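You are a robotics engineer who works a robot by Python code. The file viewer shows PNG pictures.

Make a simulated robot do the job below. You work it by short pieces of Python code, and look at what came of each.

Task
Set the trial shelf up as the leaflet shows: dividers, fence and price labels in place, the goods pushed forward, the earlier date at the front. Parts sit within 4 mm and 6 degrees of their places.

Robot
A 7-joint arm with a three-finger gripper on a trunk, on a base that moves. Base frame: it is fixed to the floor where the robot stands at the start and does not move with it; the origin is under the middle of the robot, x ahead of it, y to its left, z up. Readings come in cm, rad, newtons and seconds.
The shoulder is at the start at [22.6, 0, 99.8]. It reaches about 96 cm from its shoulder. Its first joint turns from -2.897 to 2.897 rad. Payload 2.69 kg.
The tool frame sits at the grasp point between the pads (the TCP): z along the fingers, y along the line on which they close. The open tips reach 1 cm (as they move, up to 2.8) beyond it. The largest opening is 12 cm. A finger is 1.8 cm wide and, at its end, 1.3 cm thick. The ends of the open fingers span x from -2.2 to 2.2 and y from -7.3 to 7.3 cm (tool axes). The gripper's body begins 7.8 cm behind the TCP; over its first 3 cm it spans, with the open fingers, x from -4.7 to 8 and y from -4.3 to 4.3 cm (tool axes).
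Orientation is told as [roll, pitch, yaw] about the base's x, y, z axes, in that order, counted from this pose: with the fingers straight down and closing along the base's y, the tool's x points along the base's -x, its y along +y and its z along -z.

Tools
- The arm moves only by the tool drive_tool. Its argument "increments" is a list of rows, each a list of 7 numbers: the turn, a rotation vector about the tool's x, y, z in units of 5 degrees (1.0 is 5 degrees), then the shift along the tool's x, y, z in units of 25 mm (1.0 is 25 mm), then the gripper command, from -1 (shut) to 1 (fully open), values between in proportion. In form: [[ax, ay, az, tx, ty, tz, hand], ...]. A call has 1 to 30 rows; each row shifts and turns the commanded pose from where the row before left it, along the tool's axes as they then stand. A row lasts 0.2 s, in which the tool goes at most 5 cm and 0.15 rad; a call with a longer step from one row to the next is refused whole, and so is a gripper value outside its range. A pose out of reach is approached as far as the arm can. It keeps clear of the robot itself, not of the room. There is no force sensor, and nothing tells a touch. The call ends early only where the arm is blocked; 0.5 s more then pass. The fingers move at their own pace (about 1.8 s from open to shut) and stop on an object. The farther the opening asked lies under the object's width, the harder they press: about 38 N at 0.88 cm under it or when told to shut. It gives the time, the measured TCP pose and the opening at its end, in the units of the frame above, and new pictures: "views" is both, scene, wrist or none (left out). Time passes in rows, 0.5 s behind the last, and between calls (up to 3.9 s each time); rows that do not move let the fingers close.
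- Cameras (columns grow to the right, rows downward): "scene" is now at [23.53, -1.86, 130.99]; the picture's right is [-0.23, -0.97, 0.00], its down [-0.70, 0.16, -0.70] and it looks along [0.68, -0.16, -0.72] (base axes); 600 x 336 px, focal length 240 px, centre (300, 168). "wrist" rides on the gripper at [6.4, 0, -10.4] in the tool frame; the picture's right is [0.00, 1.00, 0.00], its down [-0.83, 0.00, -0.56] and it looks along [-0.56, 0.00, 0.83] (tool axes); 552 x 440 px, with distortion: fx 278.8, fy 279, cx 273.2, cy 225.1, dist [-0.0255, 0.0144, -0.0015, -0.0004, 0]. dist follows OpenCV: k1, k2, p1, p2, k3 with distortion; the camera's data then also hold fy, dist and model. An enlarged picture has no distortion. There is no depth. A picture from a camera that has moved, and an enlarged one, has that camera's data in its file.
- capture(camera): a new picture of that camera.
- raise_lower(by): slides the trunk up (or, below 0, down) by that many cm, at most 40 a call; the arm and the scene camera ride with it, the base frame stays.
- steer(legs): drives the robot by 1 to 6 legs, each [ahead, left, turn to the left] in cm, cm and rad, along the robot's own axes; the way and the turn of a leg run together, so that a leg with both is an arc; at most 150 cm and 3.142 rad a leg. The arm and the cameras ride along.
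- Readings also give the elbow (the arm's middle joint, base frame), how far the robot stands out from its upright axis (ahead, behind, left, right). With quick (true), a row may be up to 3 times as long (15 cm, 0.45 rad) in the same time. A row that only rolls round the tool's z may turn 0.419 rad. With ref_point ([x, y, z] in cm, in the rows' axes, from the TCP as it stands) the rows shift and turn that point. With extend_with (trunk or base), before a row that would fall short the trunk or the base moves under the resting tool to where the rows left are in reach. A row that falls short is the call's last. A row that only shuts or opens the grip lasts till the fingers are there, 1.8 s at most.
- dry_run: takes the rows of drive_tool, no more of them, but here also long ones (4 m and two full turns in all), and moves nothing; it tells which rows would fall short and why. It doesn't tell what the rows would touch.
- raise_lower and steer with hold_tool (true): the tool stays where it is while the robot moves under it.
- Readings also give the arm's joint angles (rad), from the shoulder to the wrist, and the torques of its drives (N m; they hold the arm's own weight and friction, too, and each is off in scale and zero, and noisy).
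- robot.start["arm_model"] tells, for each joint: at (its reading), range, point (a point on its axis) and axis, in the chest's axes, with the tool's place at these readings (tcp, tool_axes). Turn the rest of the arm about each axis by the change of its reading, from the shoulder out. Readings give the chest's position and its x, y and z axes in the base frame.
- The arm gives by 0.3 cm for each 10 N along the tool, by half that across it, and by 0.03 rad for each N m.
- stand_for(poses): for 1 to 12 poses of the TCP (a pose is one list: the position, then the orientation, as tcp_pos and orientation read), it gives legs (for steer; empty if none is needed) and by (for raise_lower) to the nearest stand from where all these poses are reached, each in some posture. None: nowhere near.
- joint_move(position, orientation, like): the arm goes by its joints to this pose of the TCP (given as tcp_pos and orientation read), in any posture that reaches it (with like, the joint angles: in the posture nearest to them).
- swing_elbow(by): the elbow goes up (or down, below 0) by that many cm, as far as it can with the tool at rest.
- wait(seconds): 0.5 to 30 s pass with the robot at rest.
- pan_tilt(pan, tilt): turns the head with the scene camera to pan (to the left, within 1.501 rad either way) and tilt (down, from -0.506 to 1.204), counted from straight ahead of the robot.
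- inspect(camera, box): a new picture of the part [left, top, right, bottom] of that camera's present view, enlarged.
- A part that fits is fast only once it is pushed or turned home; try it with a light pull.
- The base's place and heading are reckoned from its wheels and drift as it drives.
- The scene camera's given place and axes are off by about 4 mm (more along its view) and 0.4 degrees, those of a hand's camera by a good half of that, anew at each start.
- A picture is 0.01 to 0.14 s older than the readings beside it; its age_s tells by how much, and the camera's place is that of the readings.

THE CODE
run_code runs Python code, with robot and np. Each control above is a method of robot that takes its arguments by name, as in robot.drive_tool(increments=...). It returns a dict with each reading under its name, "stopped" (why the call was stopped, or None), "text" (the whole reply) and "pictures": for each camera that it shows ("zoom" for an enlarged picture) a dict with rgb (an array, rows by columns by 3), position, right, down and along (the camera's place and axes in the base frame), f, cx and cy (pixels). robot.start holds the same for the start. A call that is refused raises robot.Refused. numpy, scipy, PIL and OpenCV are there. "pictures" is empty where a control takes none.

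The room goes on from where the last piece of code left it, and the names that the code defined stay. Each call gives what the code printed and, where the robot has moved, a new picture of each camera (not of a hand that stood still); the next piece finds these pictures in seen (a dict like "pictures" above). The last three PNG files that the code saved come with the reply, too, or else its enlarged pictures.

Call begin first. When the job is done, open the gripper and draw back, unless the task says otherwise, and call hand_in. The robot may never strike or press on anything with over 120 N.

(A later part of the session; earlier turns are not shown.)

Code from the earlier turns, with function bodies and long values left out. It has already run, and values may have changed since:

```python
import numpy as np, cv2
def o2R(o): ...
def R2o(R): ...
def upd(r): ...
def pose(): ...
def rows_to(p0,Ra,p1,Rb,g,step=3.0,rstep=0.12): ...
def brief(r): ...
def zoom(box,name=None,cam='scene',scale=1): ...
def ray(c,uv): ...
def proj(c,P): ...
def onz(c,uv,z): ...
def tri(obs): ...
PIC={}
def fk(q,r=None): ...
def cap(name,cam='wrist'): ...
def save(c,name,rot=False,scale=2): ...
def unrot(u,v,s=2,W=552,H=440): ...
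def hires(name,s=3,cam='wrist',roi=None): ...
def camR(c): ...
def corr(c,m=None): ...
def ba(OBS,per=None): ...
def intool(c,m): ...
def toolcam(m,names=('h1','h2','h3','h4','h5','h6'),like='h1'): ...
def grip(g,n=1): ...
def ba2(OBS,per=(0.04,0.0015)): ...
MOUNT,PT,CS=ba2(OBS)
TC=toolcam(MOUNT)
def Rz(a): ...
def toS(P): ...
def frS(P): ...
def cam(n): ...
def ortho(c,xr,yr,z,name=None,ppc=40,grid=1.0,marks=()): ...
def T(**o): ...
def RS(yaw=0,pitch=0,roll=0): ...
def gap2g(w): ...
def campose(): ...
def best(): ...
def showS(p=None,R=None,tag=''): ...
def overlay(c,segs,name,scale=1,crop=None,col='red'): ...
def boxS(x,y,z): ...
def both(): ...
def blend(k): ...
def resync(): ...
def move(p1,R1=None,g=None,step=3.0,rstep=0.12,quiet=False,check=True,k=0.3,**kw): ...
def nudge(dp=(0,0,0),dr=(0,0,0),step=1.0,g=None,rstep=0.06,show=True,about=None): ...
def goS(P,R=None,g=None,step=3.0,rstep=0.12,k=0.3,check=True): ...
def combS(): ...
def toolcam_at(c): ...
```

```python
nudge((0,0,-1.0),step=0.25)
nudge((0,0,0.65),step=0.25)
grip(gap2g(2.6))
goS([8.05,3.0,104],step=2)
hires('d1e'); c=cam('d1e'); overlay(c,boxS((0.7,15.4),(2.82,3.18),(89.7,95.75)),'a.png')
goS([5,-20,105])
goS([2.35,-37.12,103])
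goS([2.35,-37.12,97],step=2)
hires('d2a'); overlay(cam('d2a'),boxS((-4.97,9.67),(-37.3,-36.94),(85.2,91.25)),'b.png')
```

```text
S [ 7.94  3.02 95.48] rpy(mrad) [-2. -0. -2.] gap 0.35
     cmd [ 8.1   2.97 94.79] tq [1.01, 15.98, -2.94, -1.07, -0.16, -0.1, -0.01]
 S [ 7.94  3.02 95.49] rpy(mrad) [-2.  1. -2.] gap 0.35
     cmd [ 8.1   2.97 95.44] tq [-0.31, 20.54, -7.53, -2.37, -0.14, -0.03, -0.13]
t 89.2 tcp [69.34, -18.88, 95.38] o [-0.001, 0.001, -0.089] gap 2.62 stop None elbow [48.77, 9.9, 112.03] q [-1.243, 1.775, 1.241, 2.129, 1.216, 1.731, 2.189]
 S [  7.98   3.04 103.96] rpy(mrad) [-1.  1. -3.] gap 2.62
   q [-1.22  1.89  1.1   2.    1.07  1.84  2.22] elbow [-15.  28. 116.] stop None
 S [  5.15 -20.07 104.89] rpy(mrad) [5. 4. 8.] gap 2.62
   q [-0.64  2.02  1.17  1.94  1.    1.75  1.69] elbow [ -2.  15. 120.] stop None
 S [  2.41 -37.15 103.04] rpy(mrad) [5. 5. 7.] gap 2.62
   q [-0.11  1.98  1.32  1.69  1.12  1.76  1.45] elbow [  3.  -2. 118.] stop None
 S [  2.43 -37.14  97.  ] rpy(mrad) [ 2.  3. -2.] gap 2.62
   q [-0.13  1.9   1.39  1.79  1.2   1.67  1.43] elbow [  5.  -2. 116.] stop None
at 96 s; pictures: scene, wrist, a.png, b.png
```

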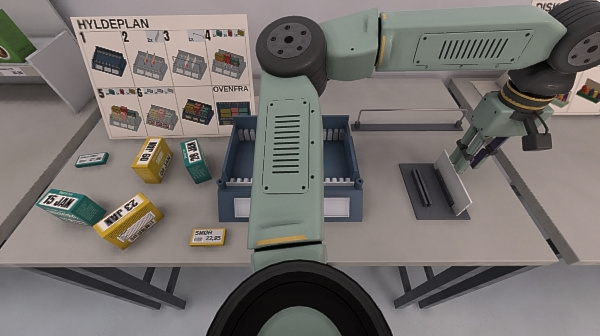

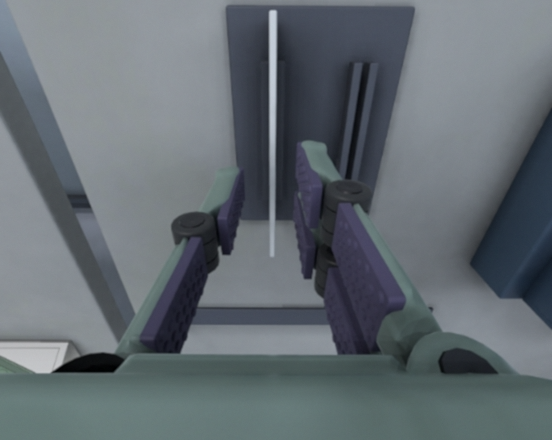

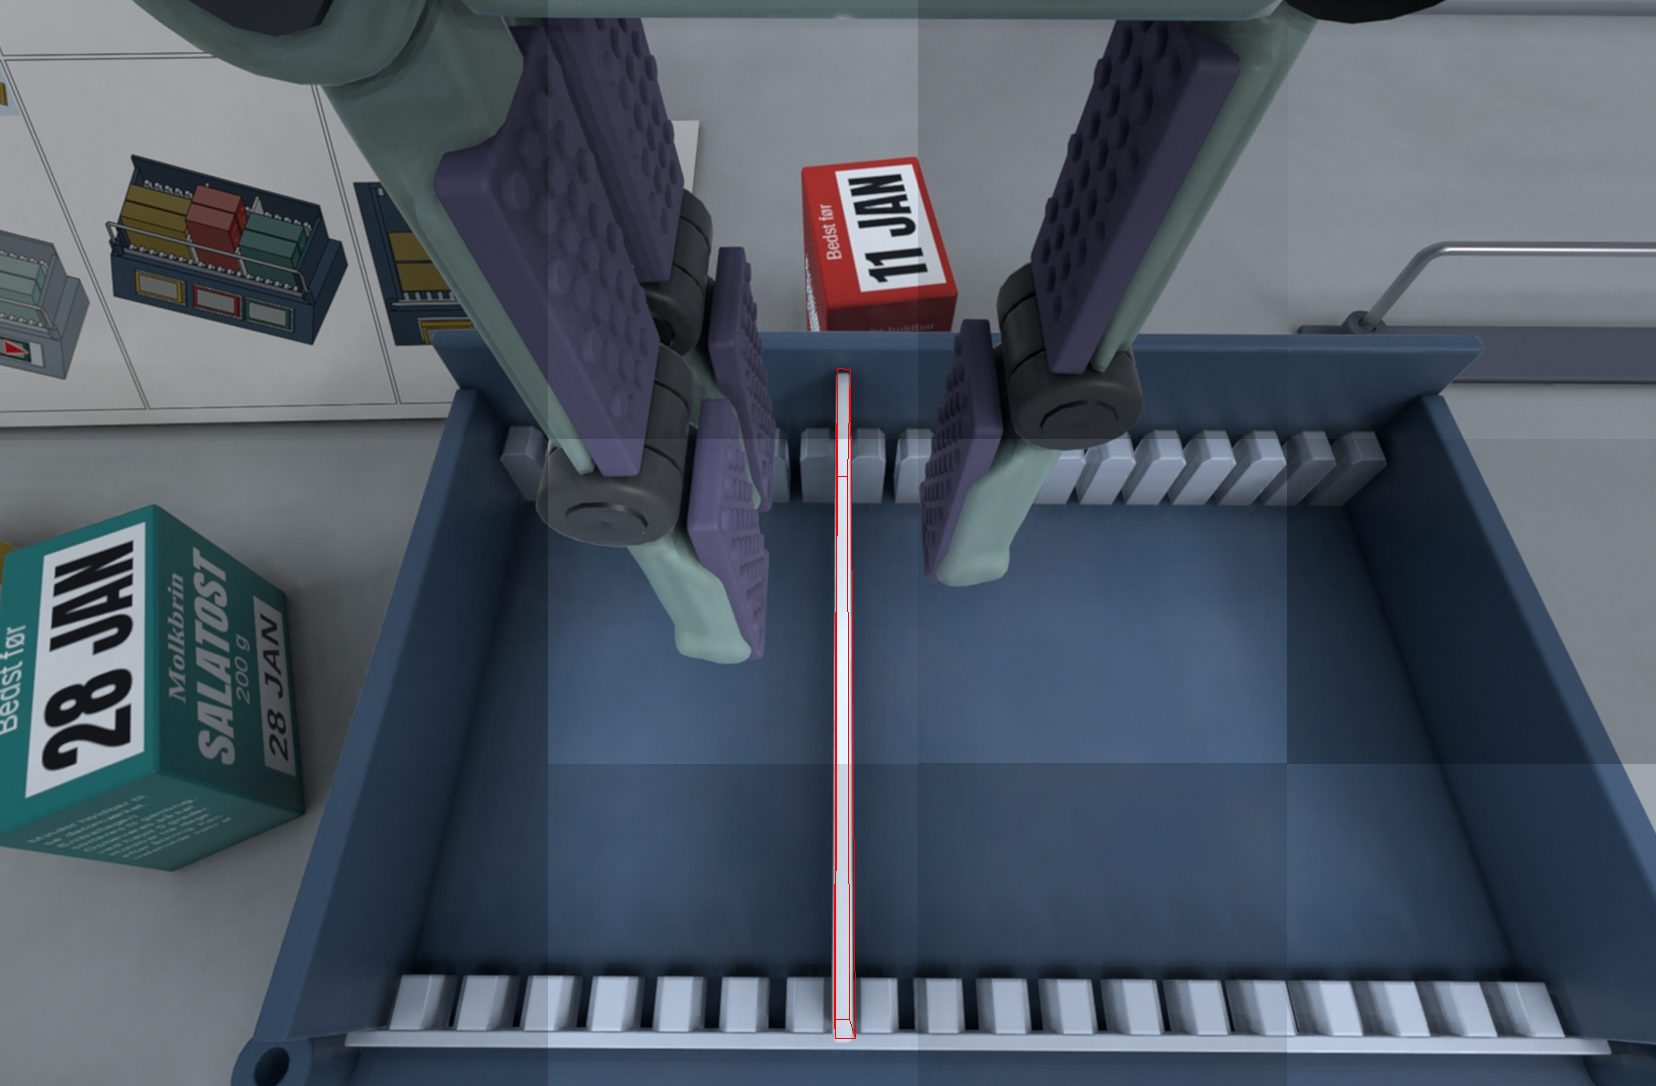

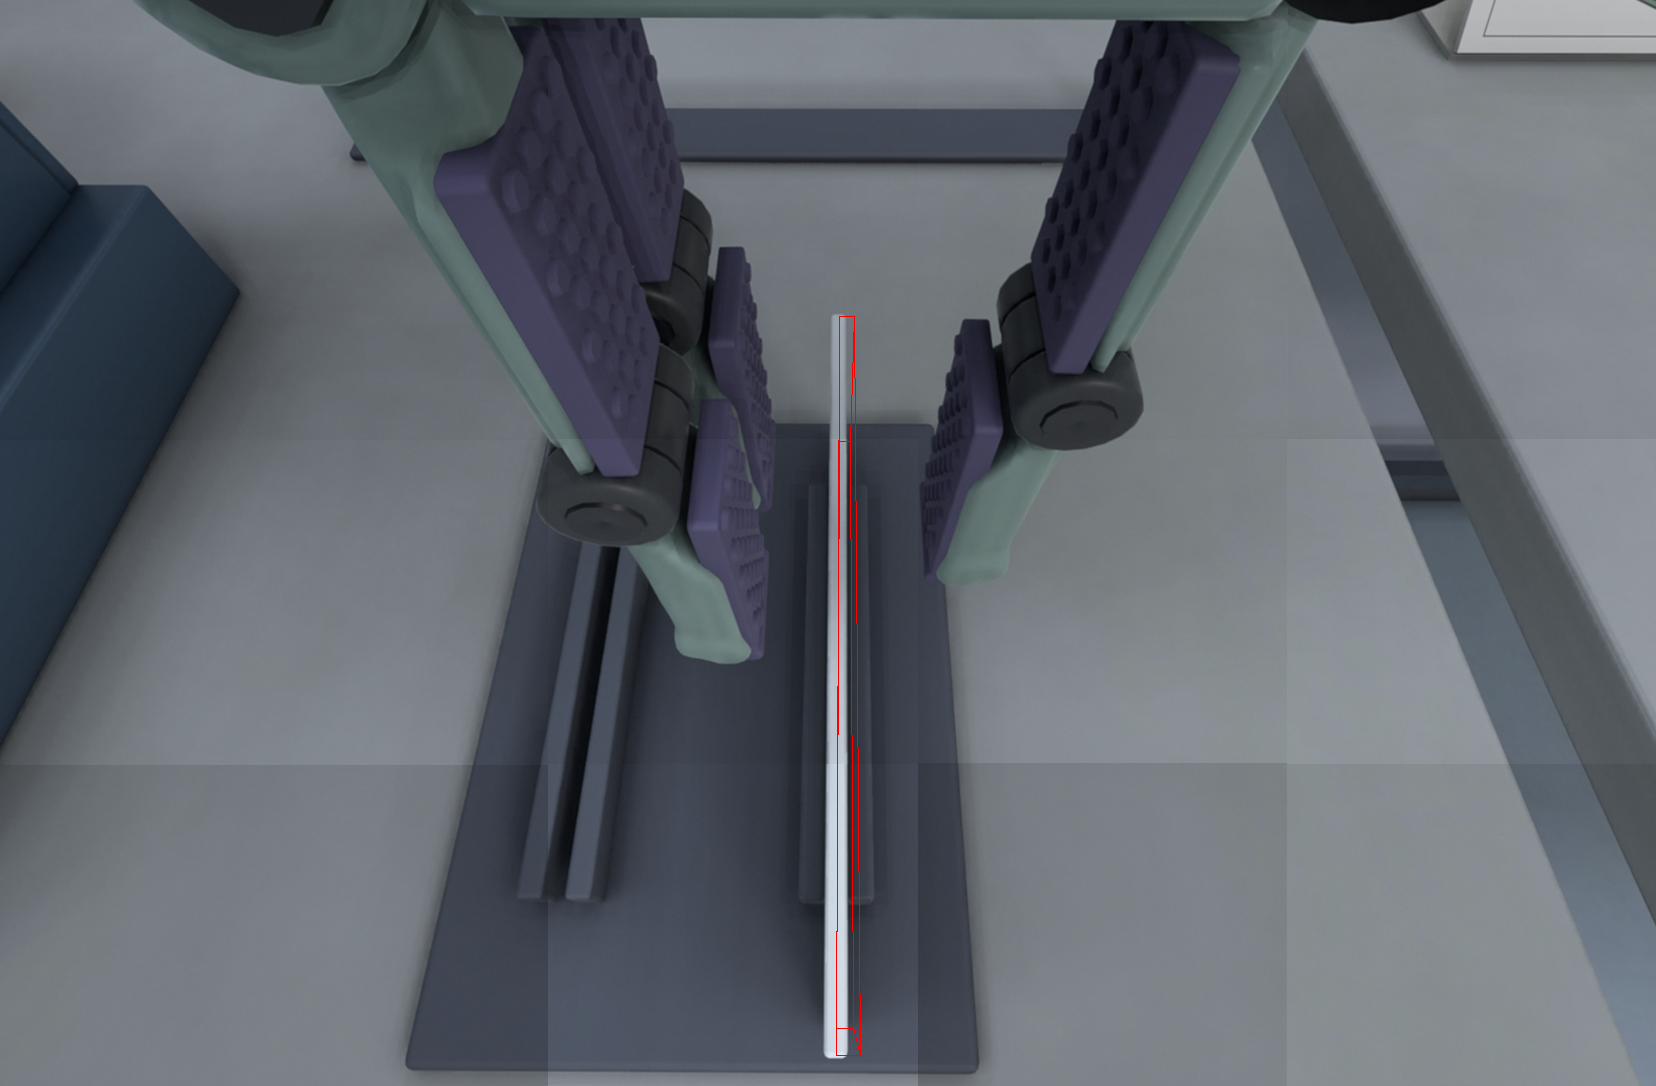

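```python
nudge((-0.02,0.15,0))
nudge((0,0,-5.85),step=1.5)
grip(-1); grip(-1); showS()
nudge((0,0,3),step=0.7)
goS([2.35,-37,105.5],step=2)
goS([7.85,-18,105.5])
goS([7.85,-4.5,104])
goS([7.85,-4.5,100.2],step=1.5)
hires('d2c'); c=cam('d2c'); overlay(c,combS(),'a.png'); showS(*toolcam_at(c))
```

```text
S [  2.32 -36.95  96.98] rpy(mrad) [ 1.  4. -2.] gap 2.62
     cmd [  2.35 -36.98  97.  ] tq [0.48, 24.07, -9.04, -3.32, -0.12, 0.11, 0.12]
 S [  2.33 -36.97  91.24] rpy(mrad) [ 2.  3. -2.] gap 2.62
     cmd [  2.35 -36.98  91.15] tq [0.06, 23.9, -9.2, -2.72, 0.0, 0.02, 0.07]
t 98.5 tcp [60.2, -58.19, 91.1] o [0.001, 0.003, -0.089] gap 0.35 stop None elbow [66.38, -22.66, 113.2] q [-0.136, 1.833, 1.477, 1.857, 1.288, 1.587, 1.401]
t 98.8 tcp [60.2, -58.18, 91.1] o [0.001, 0.003, -0.089] gap 0.35 stop None elbow [66.38, -22.66, 113.2] q [-0.136, 1.833, 1.477, 1.857, 1.288, 1.587, 1.401]
 S [  2.34 -37.02  91.14] rpy(mrad) [ 1.  3. -3.] gap 0.35
 S [  2.37 -36.93  94.23] rpy(mrad) [ 2.  3. -2.] gap 0.35
     cmd [  2.35 -36.98  94.15] tq [0.17, 24.67, -9.12, -3.31, -0.12, 0.06, 0.05]
 S [  2.35 -36.92 105.57] rpy(mrad) [ 3.  3. -2.] gap 0.35
   q [-0.11  2.    1.28  1.66  1.1   1.8   1.47] elbow [  3.  -2. 119.] stop None
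 S [  7.94 -17.88 105.39] rpy(mrad) [-5.  3. -5.] gap 0.35
   q [-0.63  1.9   1.11  1.88  1.09  1.87  1.74] elbow [ -1.  15. 117.] stop None
 S [  7.76  -4.63 103.98] rpy(mrad) [-5.  2. -4.] gap 0.35
   q [-1.02  1.88  1.08  2.01  1.06  1.85  2.01] elbow [ -9.  25. 116.] stop None
 S [  7.82  -4.54 100.24] rpy(mrad) [-3.  1.  5.] gap 0.35
   q [-1.04  1.84  1.15  2.08  1.12  1.79  1.99] elbow [ -9.  26. 115.] stop None
 S [  7.78  -4.47 100.19] rpy(mrad) [-4.  2.  5.] gap 0.35
at 106 s; pictures: scene, wrist, a.png
```

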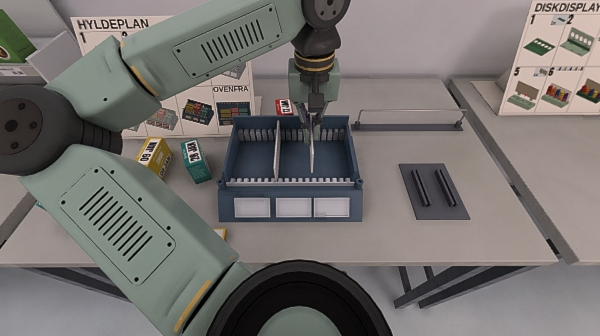

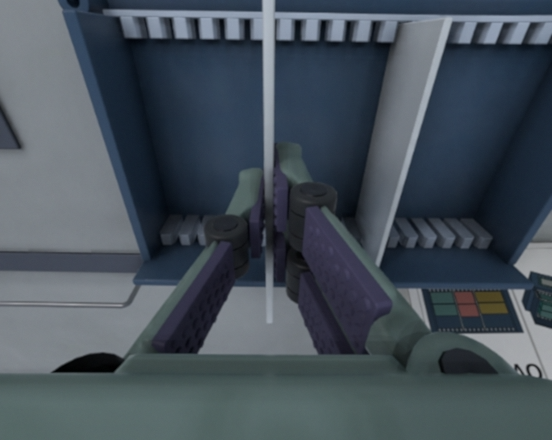

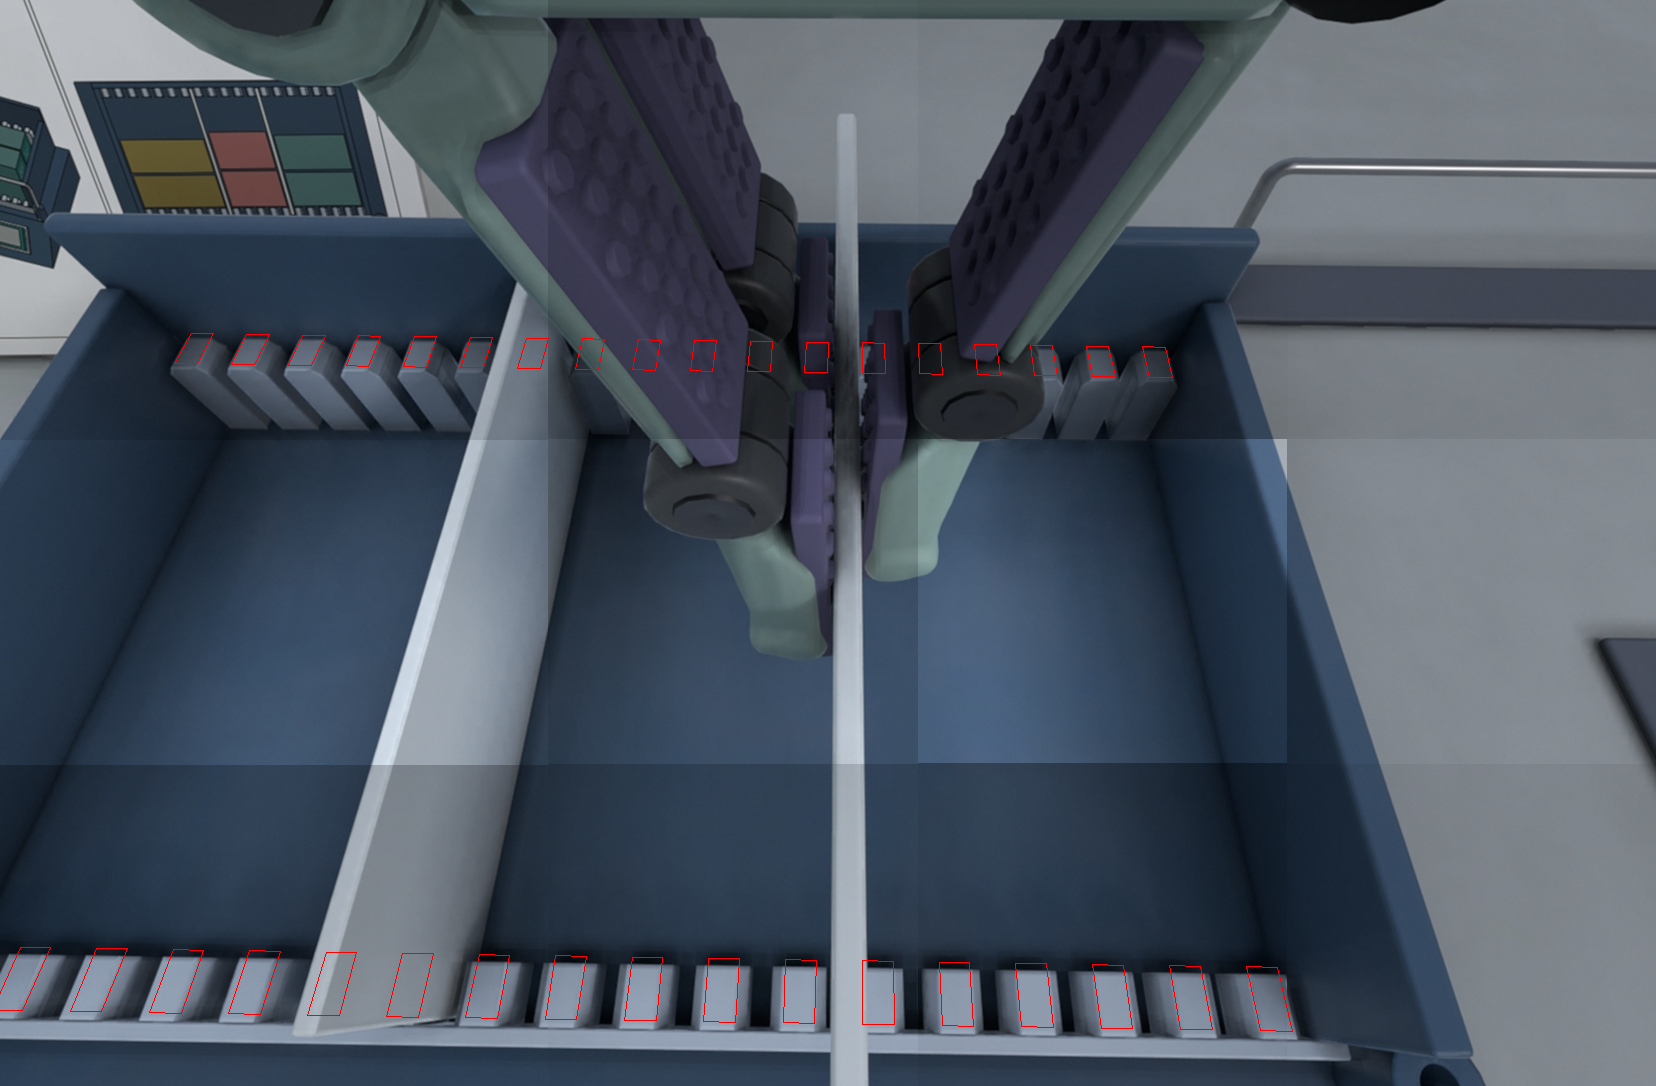

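```python
nudge((0,0,-2.85),(0,0,-0.003),step=0.5)
nudge((0.22,0,0))
z=zoom([275,110,345,200],'a.png',scale=2)
for i in range(3):
    nudge((0,0,-0.45),step=0.25)
z=zoom([275,110,345,200],'b.png',scale=2)
```

```text
S [ 7.86 -4.49 97.4 ] rpy(mrad) [-3.  1. -2.] gap 0.35
     cmd [ 7.84 -4.51 97.36] tq [0.9, 20.01, -8.24, -3.32, -0.06, 0.06, 0.01]
 S [ 8.02 -4.46 97.42] rpy(mrad) [-3.  2. -4.] gap 0.35
     cmd [ 8.06 -4.51 97.36] tq [0.14, 19.82, -8.05, -3.68, -0.1, 0.02, 0.01]
 S [ 8.06 -4.47 96.95] rpy(mrad) [-1.  3. -4.] gap 0.35
     cmd [ 8.06 -4.51 96.91] tq [-0.36, 19.92, -8.08, -2.9, -0.03, -0.03, -0.03]
 S [ 8.   -4.57 96.41] rpy(mrad) [-1.  3. -4.] gap 0.35
     cmd [ 8.06 -4.51 96.46] tq [-0.35, 19.71, -8.25, -2.82, -0.07, -0.02, -0.09]
 S [ 8.07 -4.51 96.06] rpy(mrad) [-3.  1. -3.] gap 0.35
     cmd [ 8.06 -4.51 96.01] tq [0.91, 20.43, -8.16, -3.37, -0.13, 0.07, 0.05]
at 110 s; pictures: scene, wrist, a.png, b.png
```

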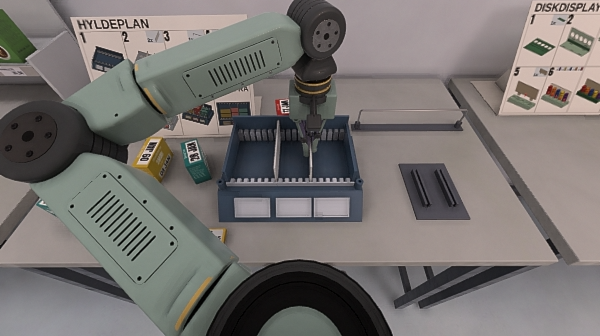

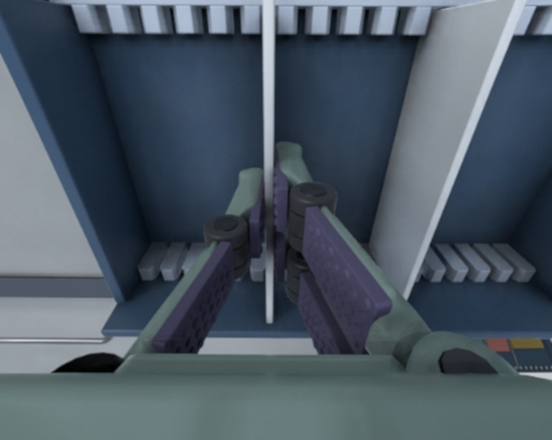

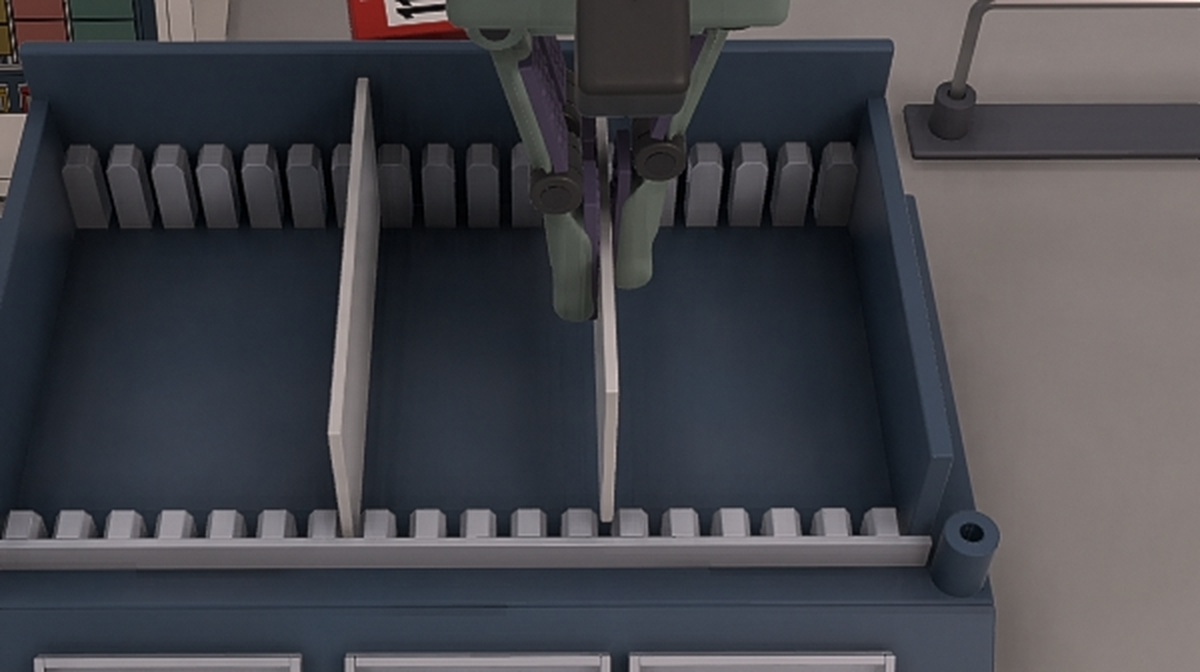

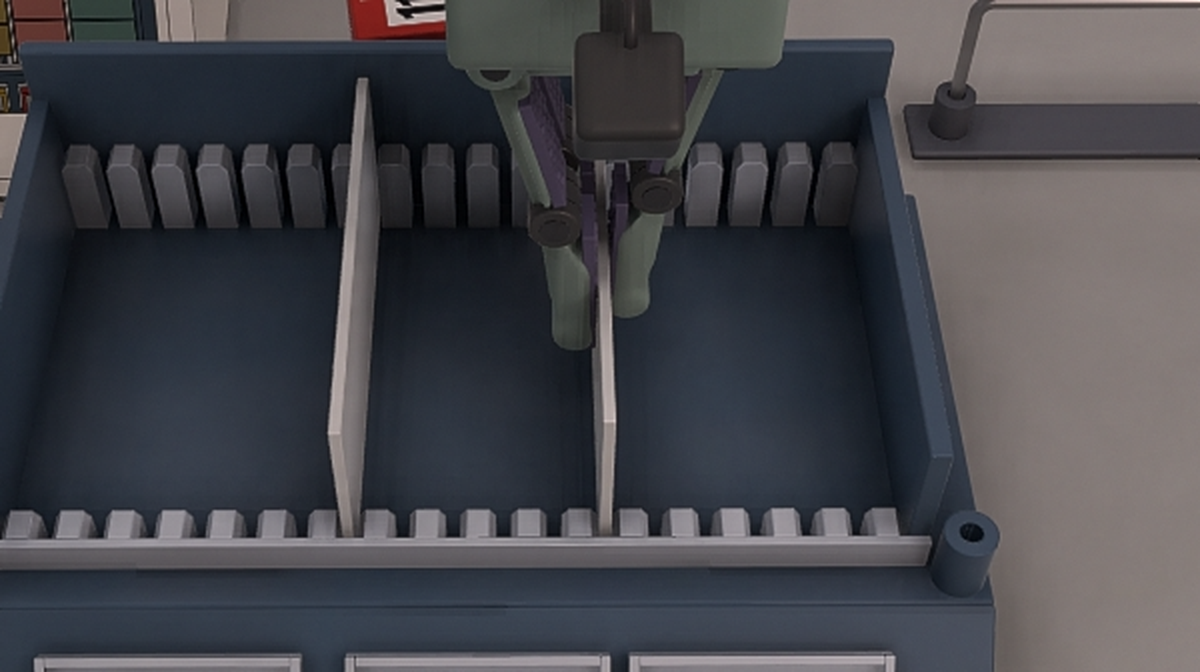

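```python
nudge((0,0,-0.5),step=0.25)
nudge((0,0,-0.55),step=0.25)
nudge((0,0,0.55),step=0.25)
grip(gap2g(2.6))
goS([8.05,-4.5,104.5],step=2)
hires('d2e'); c=cam('d2e'); overlay(c,boxS((0.7,15.4),(2.82,3.18),(89.7,95.75))+boxS((0.7,15.4),(-4.68,-4.32),(89.7,95.75)),'a.png')
print('bar L',T(**{'h5':(507,23),'g-1.0':(392,308),'h3':(1283,155),'h2':(1250,186)}))
print('bar R',T(**{'h5':(1238,27),'g-1.0':(1299,311)}))
goS([20,-28,105],RS(yaw=np.pi/4))
goS([24.4,-34.07,100],RS(yaw=np.pi/2),g=gap2g(4))
save(hires('f1'),'b.png',scale=1)
```

```text
S [ 8.02 -4.47 95.64] rpy(mrad) [-4.  4. -2.] gap 0.35
     cmd [ 8.06 -4.51 95.51] tq [0.66, 19.69, -7.26, -2.48, 0.03, -0.03, 0.06]
 S [ 8.   -4.47 95.63] rpy(mrad) [-4.  4. -2.] gap 0.35
     cmd [ 8.06 -4.51 94.96] tq [1.41, 15.86, -3.75, -1.28, -0.1, -0.14, -0.03]
 S [ 8.01 -4.47 95.64] rpy(mrad) [-3.  4. -2.] gap 0.35
     cmd [ 8.06 -4.51 95.51] tq [-0.21, 21.42, -8.38, -3.04, -0.11, 0.04, -0.03]
t 113.4 tcp [68.83, -26.47, 95.52] o [-0.005, -0.004, -0.089] gap 2.59 stop None elbow [54.4, 6.07, 112.04] q [-1.051, 1.775, 1.236, 2.14, 1.216, 1.728, 1.986]
 S [  8.08  -4.47 104.51] rpy(mrad) [-4. -7. -4.] gap 2.59
   q [-1.02  1.88  1.08  2.    1.07  1.85  2.01] elbow [ -9.  25. 116.] stop None
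bar L (array([ 24.4 , -19.35,  91.28]), [[0.2, -2.1], [0.4, 1.7], [-0.2, -0.3], [-1.0, 0.7]])
bar R (array([ 24.56, -48.95,  91.08]), [[-0.4, 0.2], [0.5, -0.1]])
 S [ 20.14 -28.   104.96] rpy(mrad) [  1.   1. 790.] gap 2.59
   q [-0.24  2.04  1.48  1.3   1.13  1.77  1.23] elbow [  2.   2. 120.] stop None
 S [ 24.42 -34.12 100.03] rpy(mrad) [   4.   -5. 1574.] gap 3.98
   q [-0.01  1.98  1.68  1.02  1.16  1.7   0.54] elbow [  3.  -5. 117.] stop None
at 119 s; pictures: scene, wrist, a.png, b.png
```

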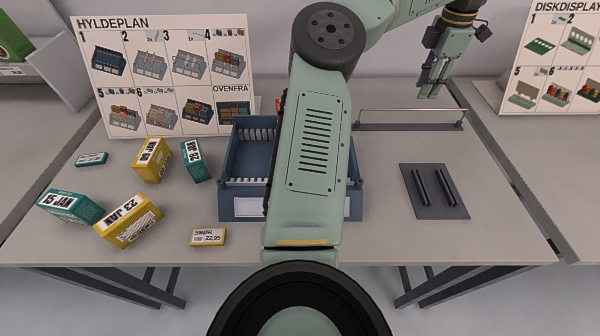

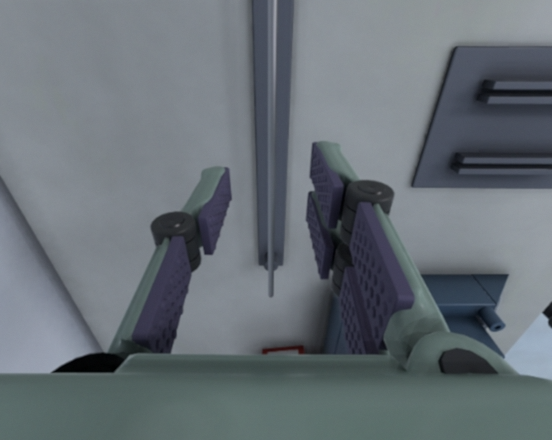

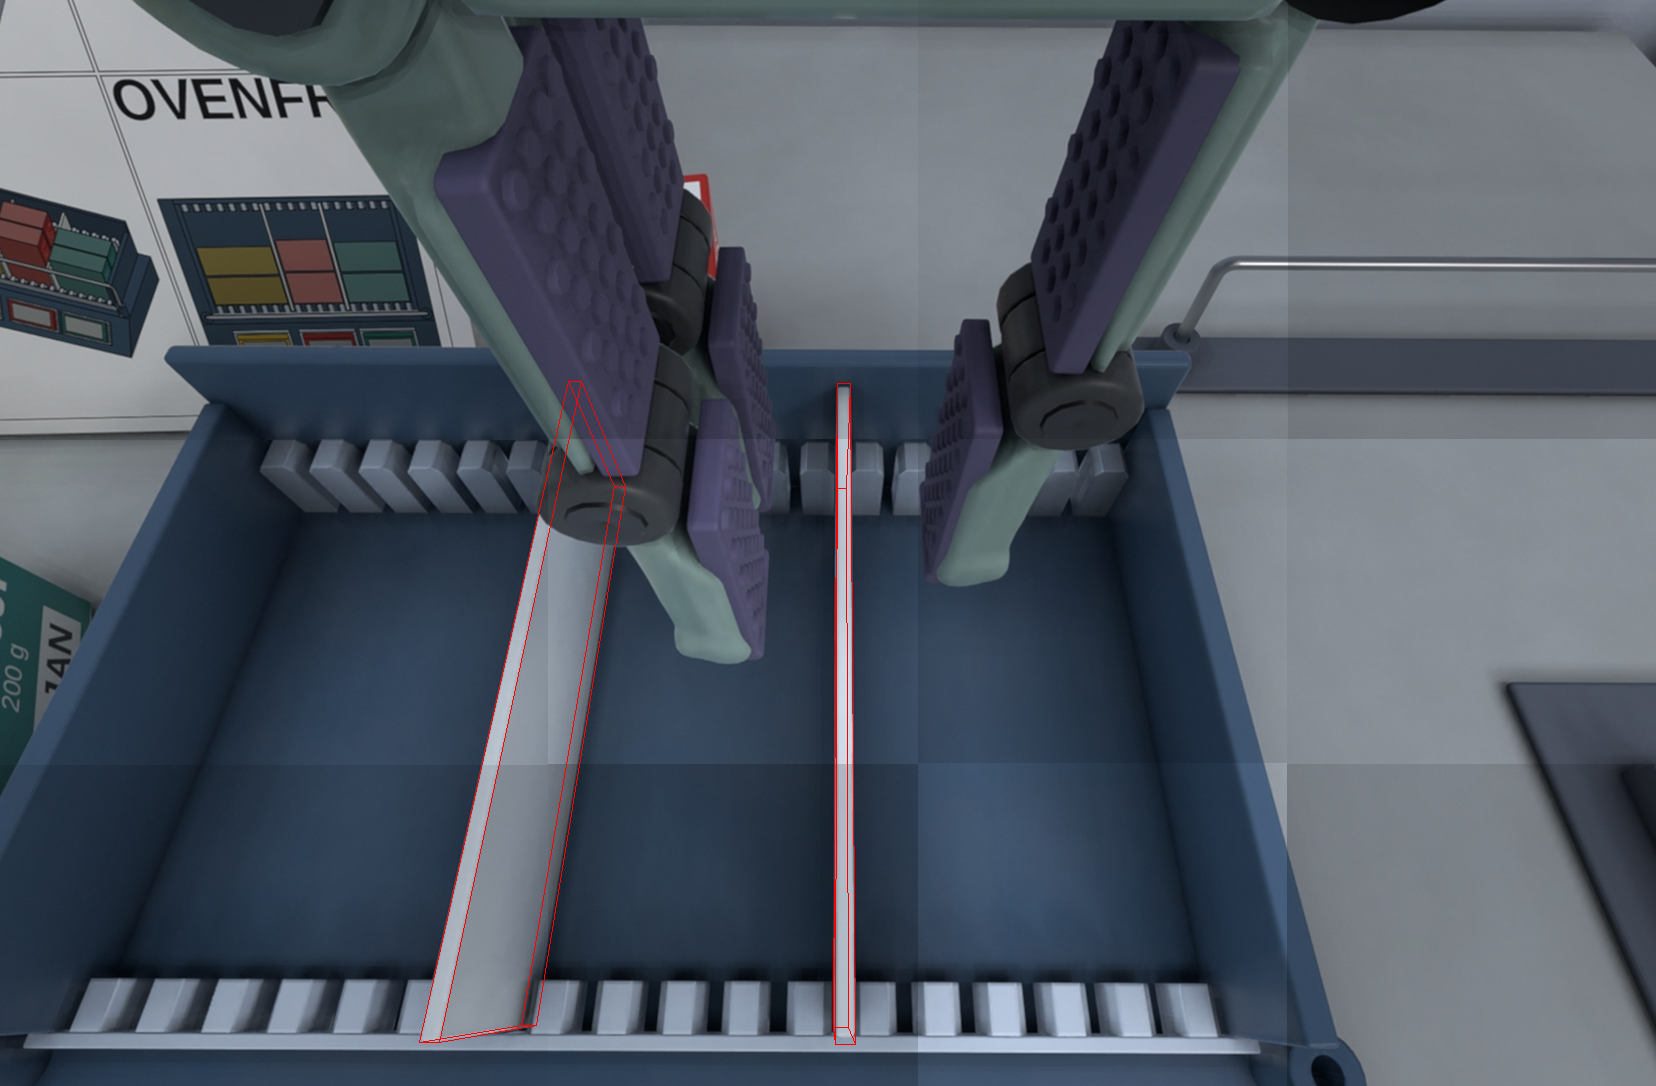

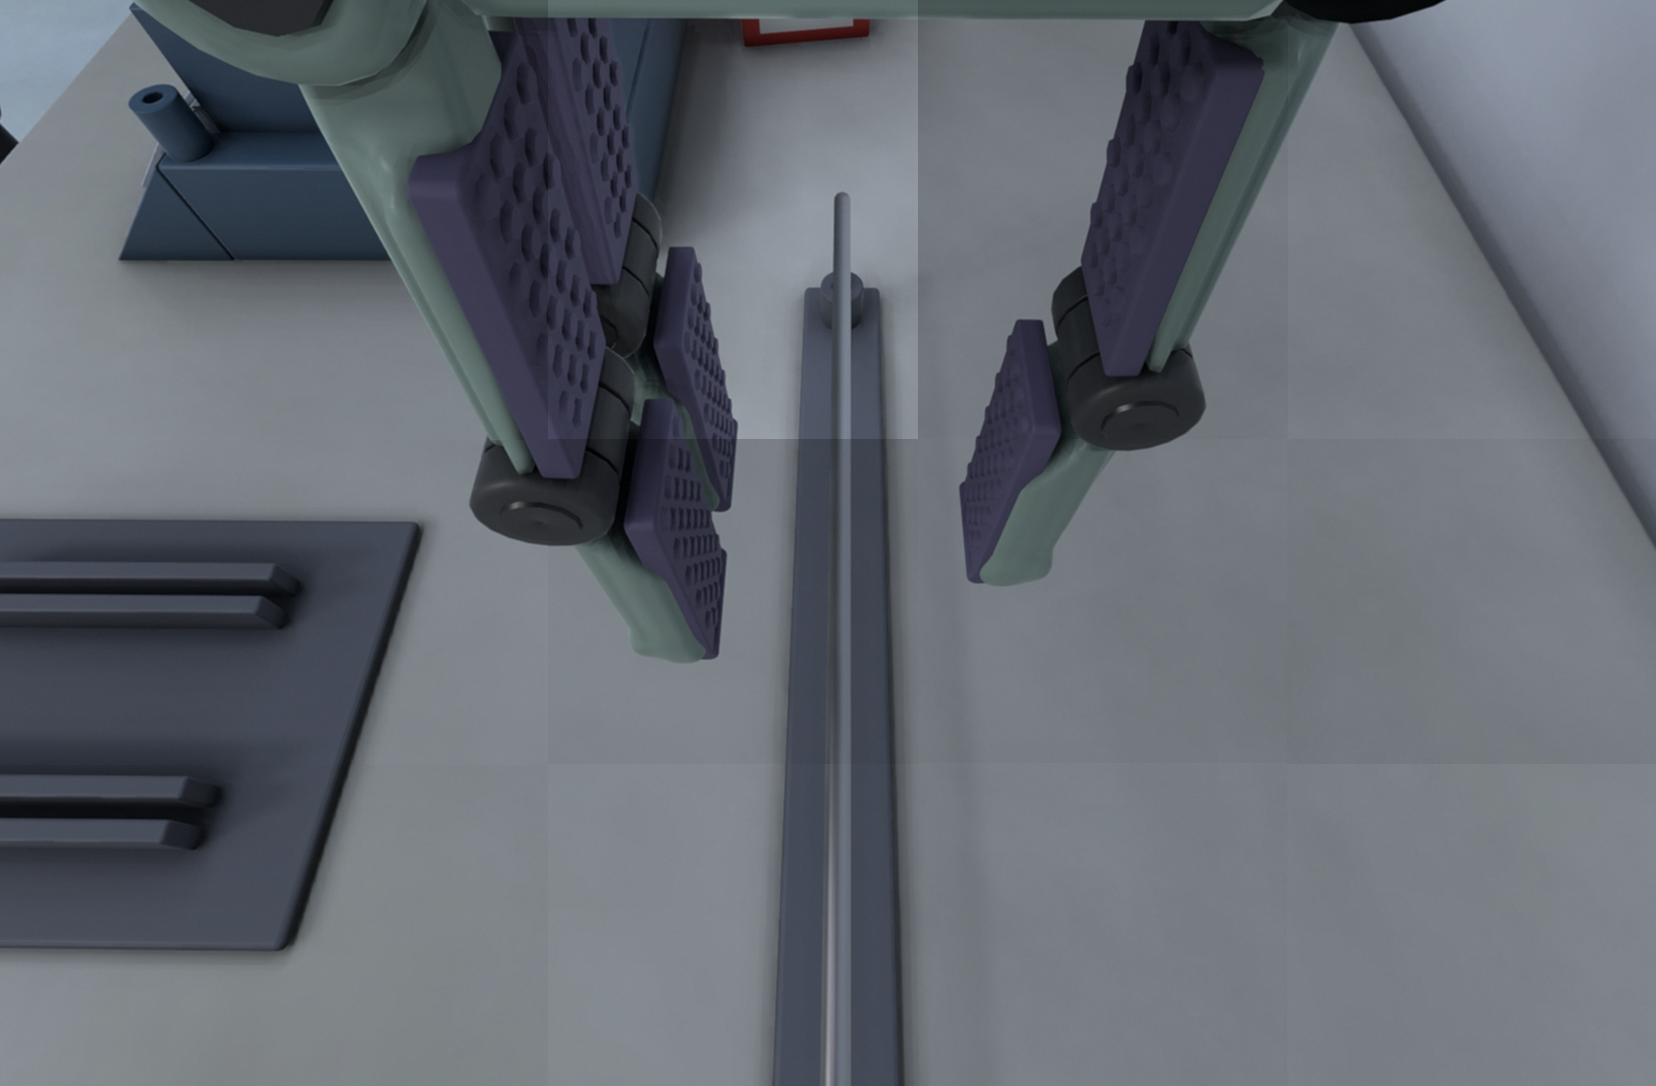

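```python
def ontz(uv,z):
    o,d=ray(TC,uv); return o+d*(z-o[2])/d[2]
for uv in [(842.5,200),(841,600),(837.5,1080)]:
    print(ontz(uv,8.73),toS(onz(cam('f1'),uv,91.3)))
print('sock',toS(onz(cam('f1'),(842,289),86.95)), 'SR',proj(cam('f1'),PT['SR']),'obs 153,98')
print(T(**{'f1':(842,289),'h2':(1205,260),'h3':(1226,216),'h5':(537,104),'g-1.0':(443,375),'d2e':(1182,335)}))
print(T(**{'d1a':(1305,99),'h5':(1201,108),'g-1.0':(1246,378)}))
```

```text
[-14.688   0.037   8.73 ] [ 24.197 -19.3    91.3  ]
[-1.025  0.036  8.73 ] [ 24.244 -33.045  91.3  ]
[7.883 0.065 8.73 ] [ 24.244 -41.947  91.3  ]
sock [ 24.205 -19.271  86.95 ] SR [[158.944  96.318]] obs 153,98
(array([ 24.44, -19.15,  86.95]), [[6.4, -2.3], [0.2, -0.4], [1.5, 4.2], [-0.8, 0.9], [-1.3, 1.0], [1.9, -0.1]])
(array([ 24.25, -48.88,  87.22]), [[-1.1, 0.6], [-0.6, -0.5], [1.8, 0.2]])
at 119 s; pictures: none, as the robot has not moved
```

```python
nudge((-0.04,0.03,-7.3),step=1.5)
grip(gap2g(1.5)); grip(-1); grip(-1); showS()
FG=best()
save(hires('f2'),'a.png',scale=1)
nudge((0,0,2.5),step=0.4)
nudge((0,0,6),step=1.5)
```

```text
S [ 24.4  -34.04  92.67] rpy(mrad) [   2.   -4. 1572.] gap 3.98
     cmd [ 24.37 -34.05  92.71] tq [-0.07, 33.52, -8.4, -3.22, -0.19, 0.06, -0.04]
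t 121.2 tcp [82.48, -57.15, 92.69] o [0.001, -0.003, 1.485] gap 1.49 stop None elbow [65.49, -25.43, 114.59] q [-0.052, 1.902, 1.714, 1.154, 1.211, 1.585, 0.487]
t 122.2 tcp [82.48, -57.15, 92.67] o [0.001, -0.003, 1.484] gap 0.45 stop None elbow [65.49, -25.43, 114.59] q [-0.052, 1.901, 1.714, 1.154, 1.211, 1.585, 0.487]
t 122.5 tcp [82.48, -57.15, 92.67] o [0.001, -0.003, 1.484] gap 0.45 stop None elbow [65.49, -25.43, 114.59] q [-0.052, 1.901, 1.714, 1.154, 1.211, 1.585, 0.487]
 S [ 24.4  -34.04  92.65] rpy(mrad) [   2.   -4. 1571.] gap 0.45
 S [ 24.39 -34.08  95.25] rpy(mrad) [   2.   -3. 1572.] gap 0.45
     cmd [ 24.37 -34.05  95.21] tq [0.55, 33.56, -7.9, -3.38, -0.16, 0.05, -0.05]
 S [ 24.39 -34.01 101.23] rpy(mrad) [   2.   -4. 1571.] gap 0.45
     cmd [ 24.37 -34.05 101.21] tq [1.23, 34.85, -7.54, -4.16, -0.07, 0.1, -0.02]
at 125 s; pictures: scene, wrist, a.png
```

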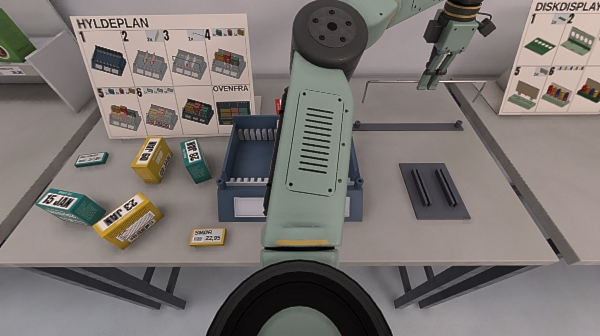

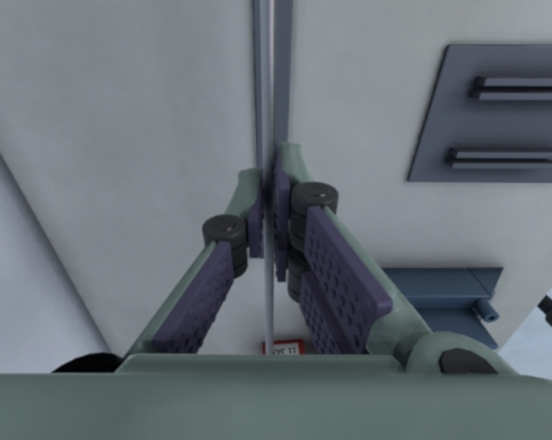

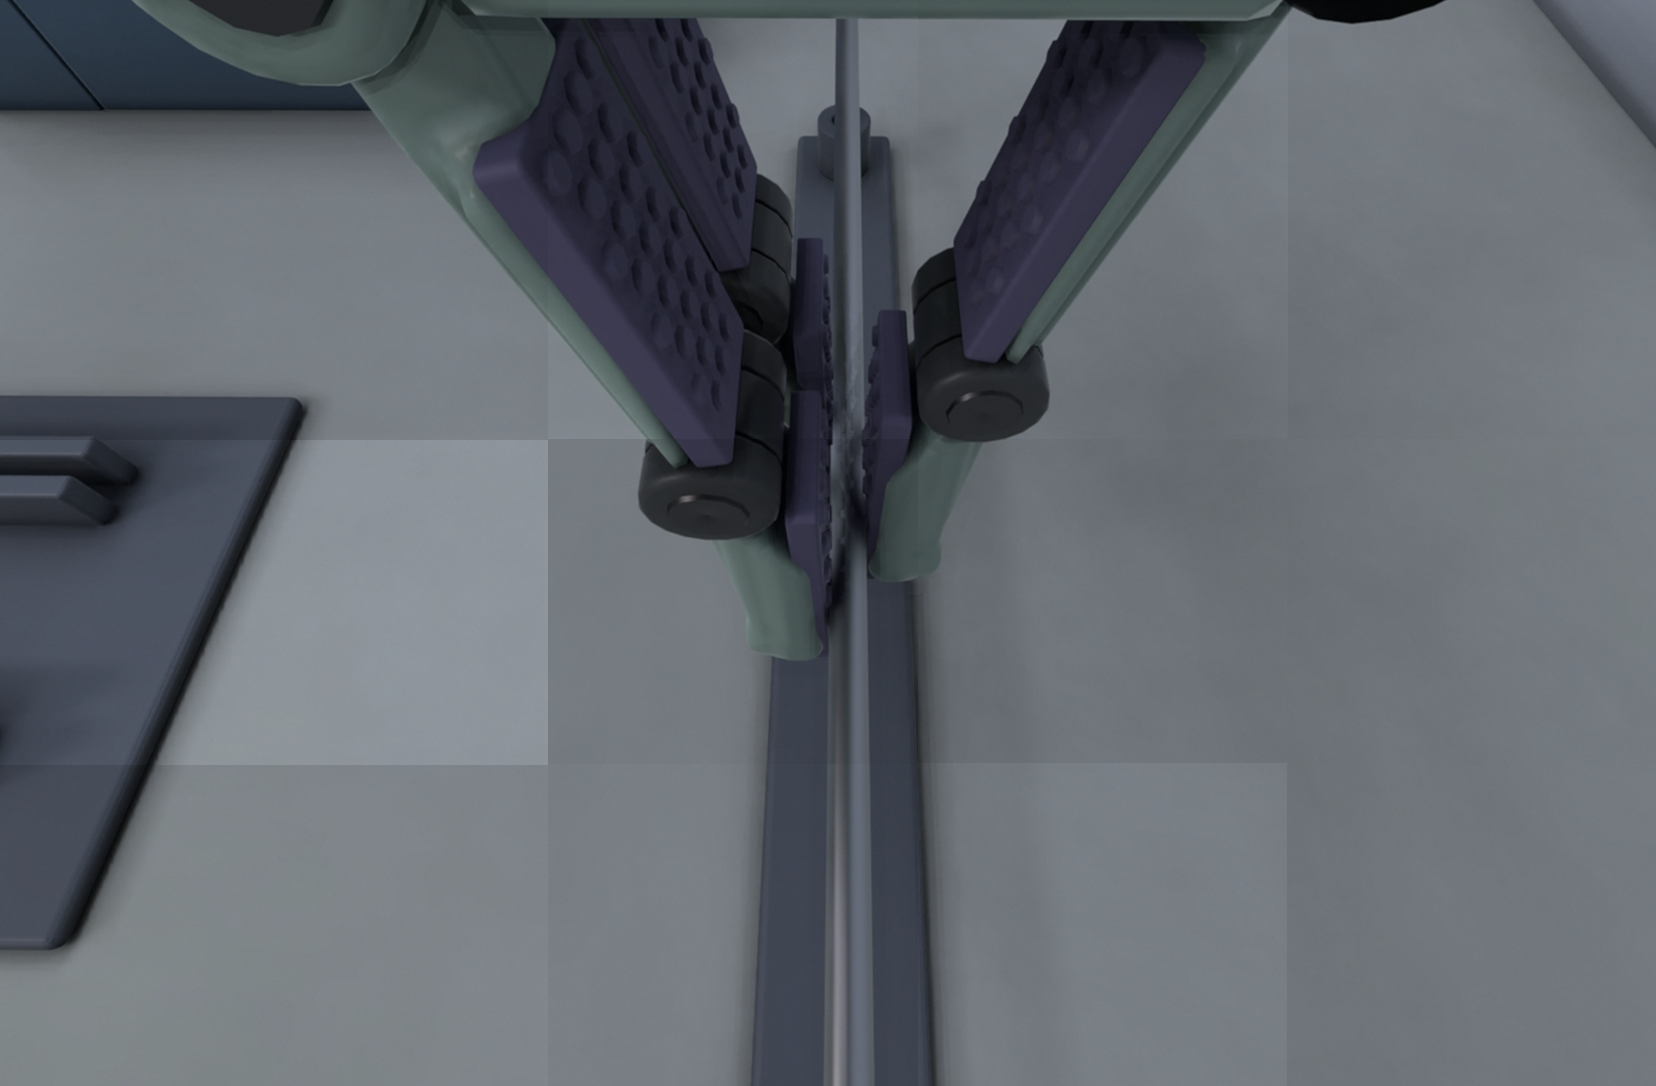

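```python
goS([20,-34,106],RS(yaw=np.pi/2),step=2)
goS([3,-18,106],RS(yaw=np.pi/2),step=2)
goS([0,0,104],RS(yaw=np.pi/2),step=2)
goS([0,0,100.6],RS(yaw=np.pi/2),step=1)
PIC['fL']=zoom([175,150,275,206],'a.png',scale=2)
PIC['fR']=zoom([305,150,405,206],'b.png',scale=2)
save(hires('f3'),'c.png',scale=1)
```

```text
S [ 19.9  -34.07 106.11] rpy(mrad) [   2.   -4. 1572.] gap 0.45
   q [-0.05  2.06  1.56  1.12  1.13  1.79  0.44] elbow [  2.  -4. 121.] stop None
 S [  3.06 -17.95 105.92] rpy(mrad) [   0.   -0. 1573.] gap 0.45
   q [-0.7   1.97  1.08  2.    0.98  1.8   0.08] elbow [ -3.  16. 119.] stop None
 S [  0.1    0.16 103.97] rpy(mrad) [  -0.    0. 1571.] gap 0.45
   q [-1.29  1.87  0.95  2.22  0.94  1.84  0.45] elbow [-18.  29. 116.] stop None
 S [  0.16   0.03 100.57] rpy(mrad) [  -0.   -2. 1571.] gap 0.45
   q [-1.3   1.84  1.02  2.28  1.    1.78  0.45] elbow [-18.  30. 115.] stop None
at 133 s; pictures: scene, wrist, a.png, b.png, c.png
```

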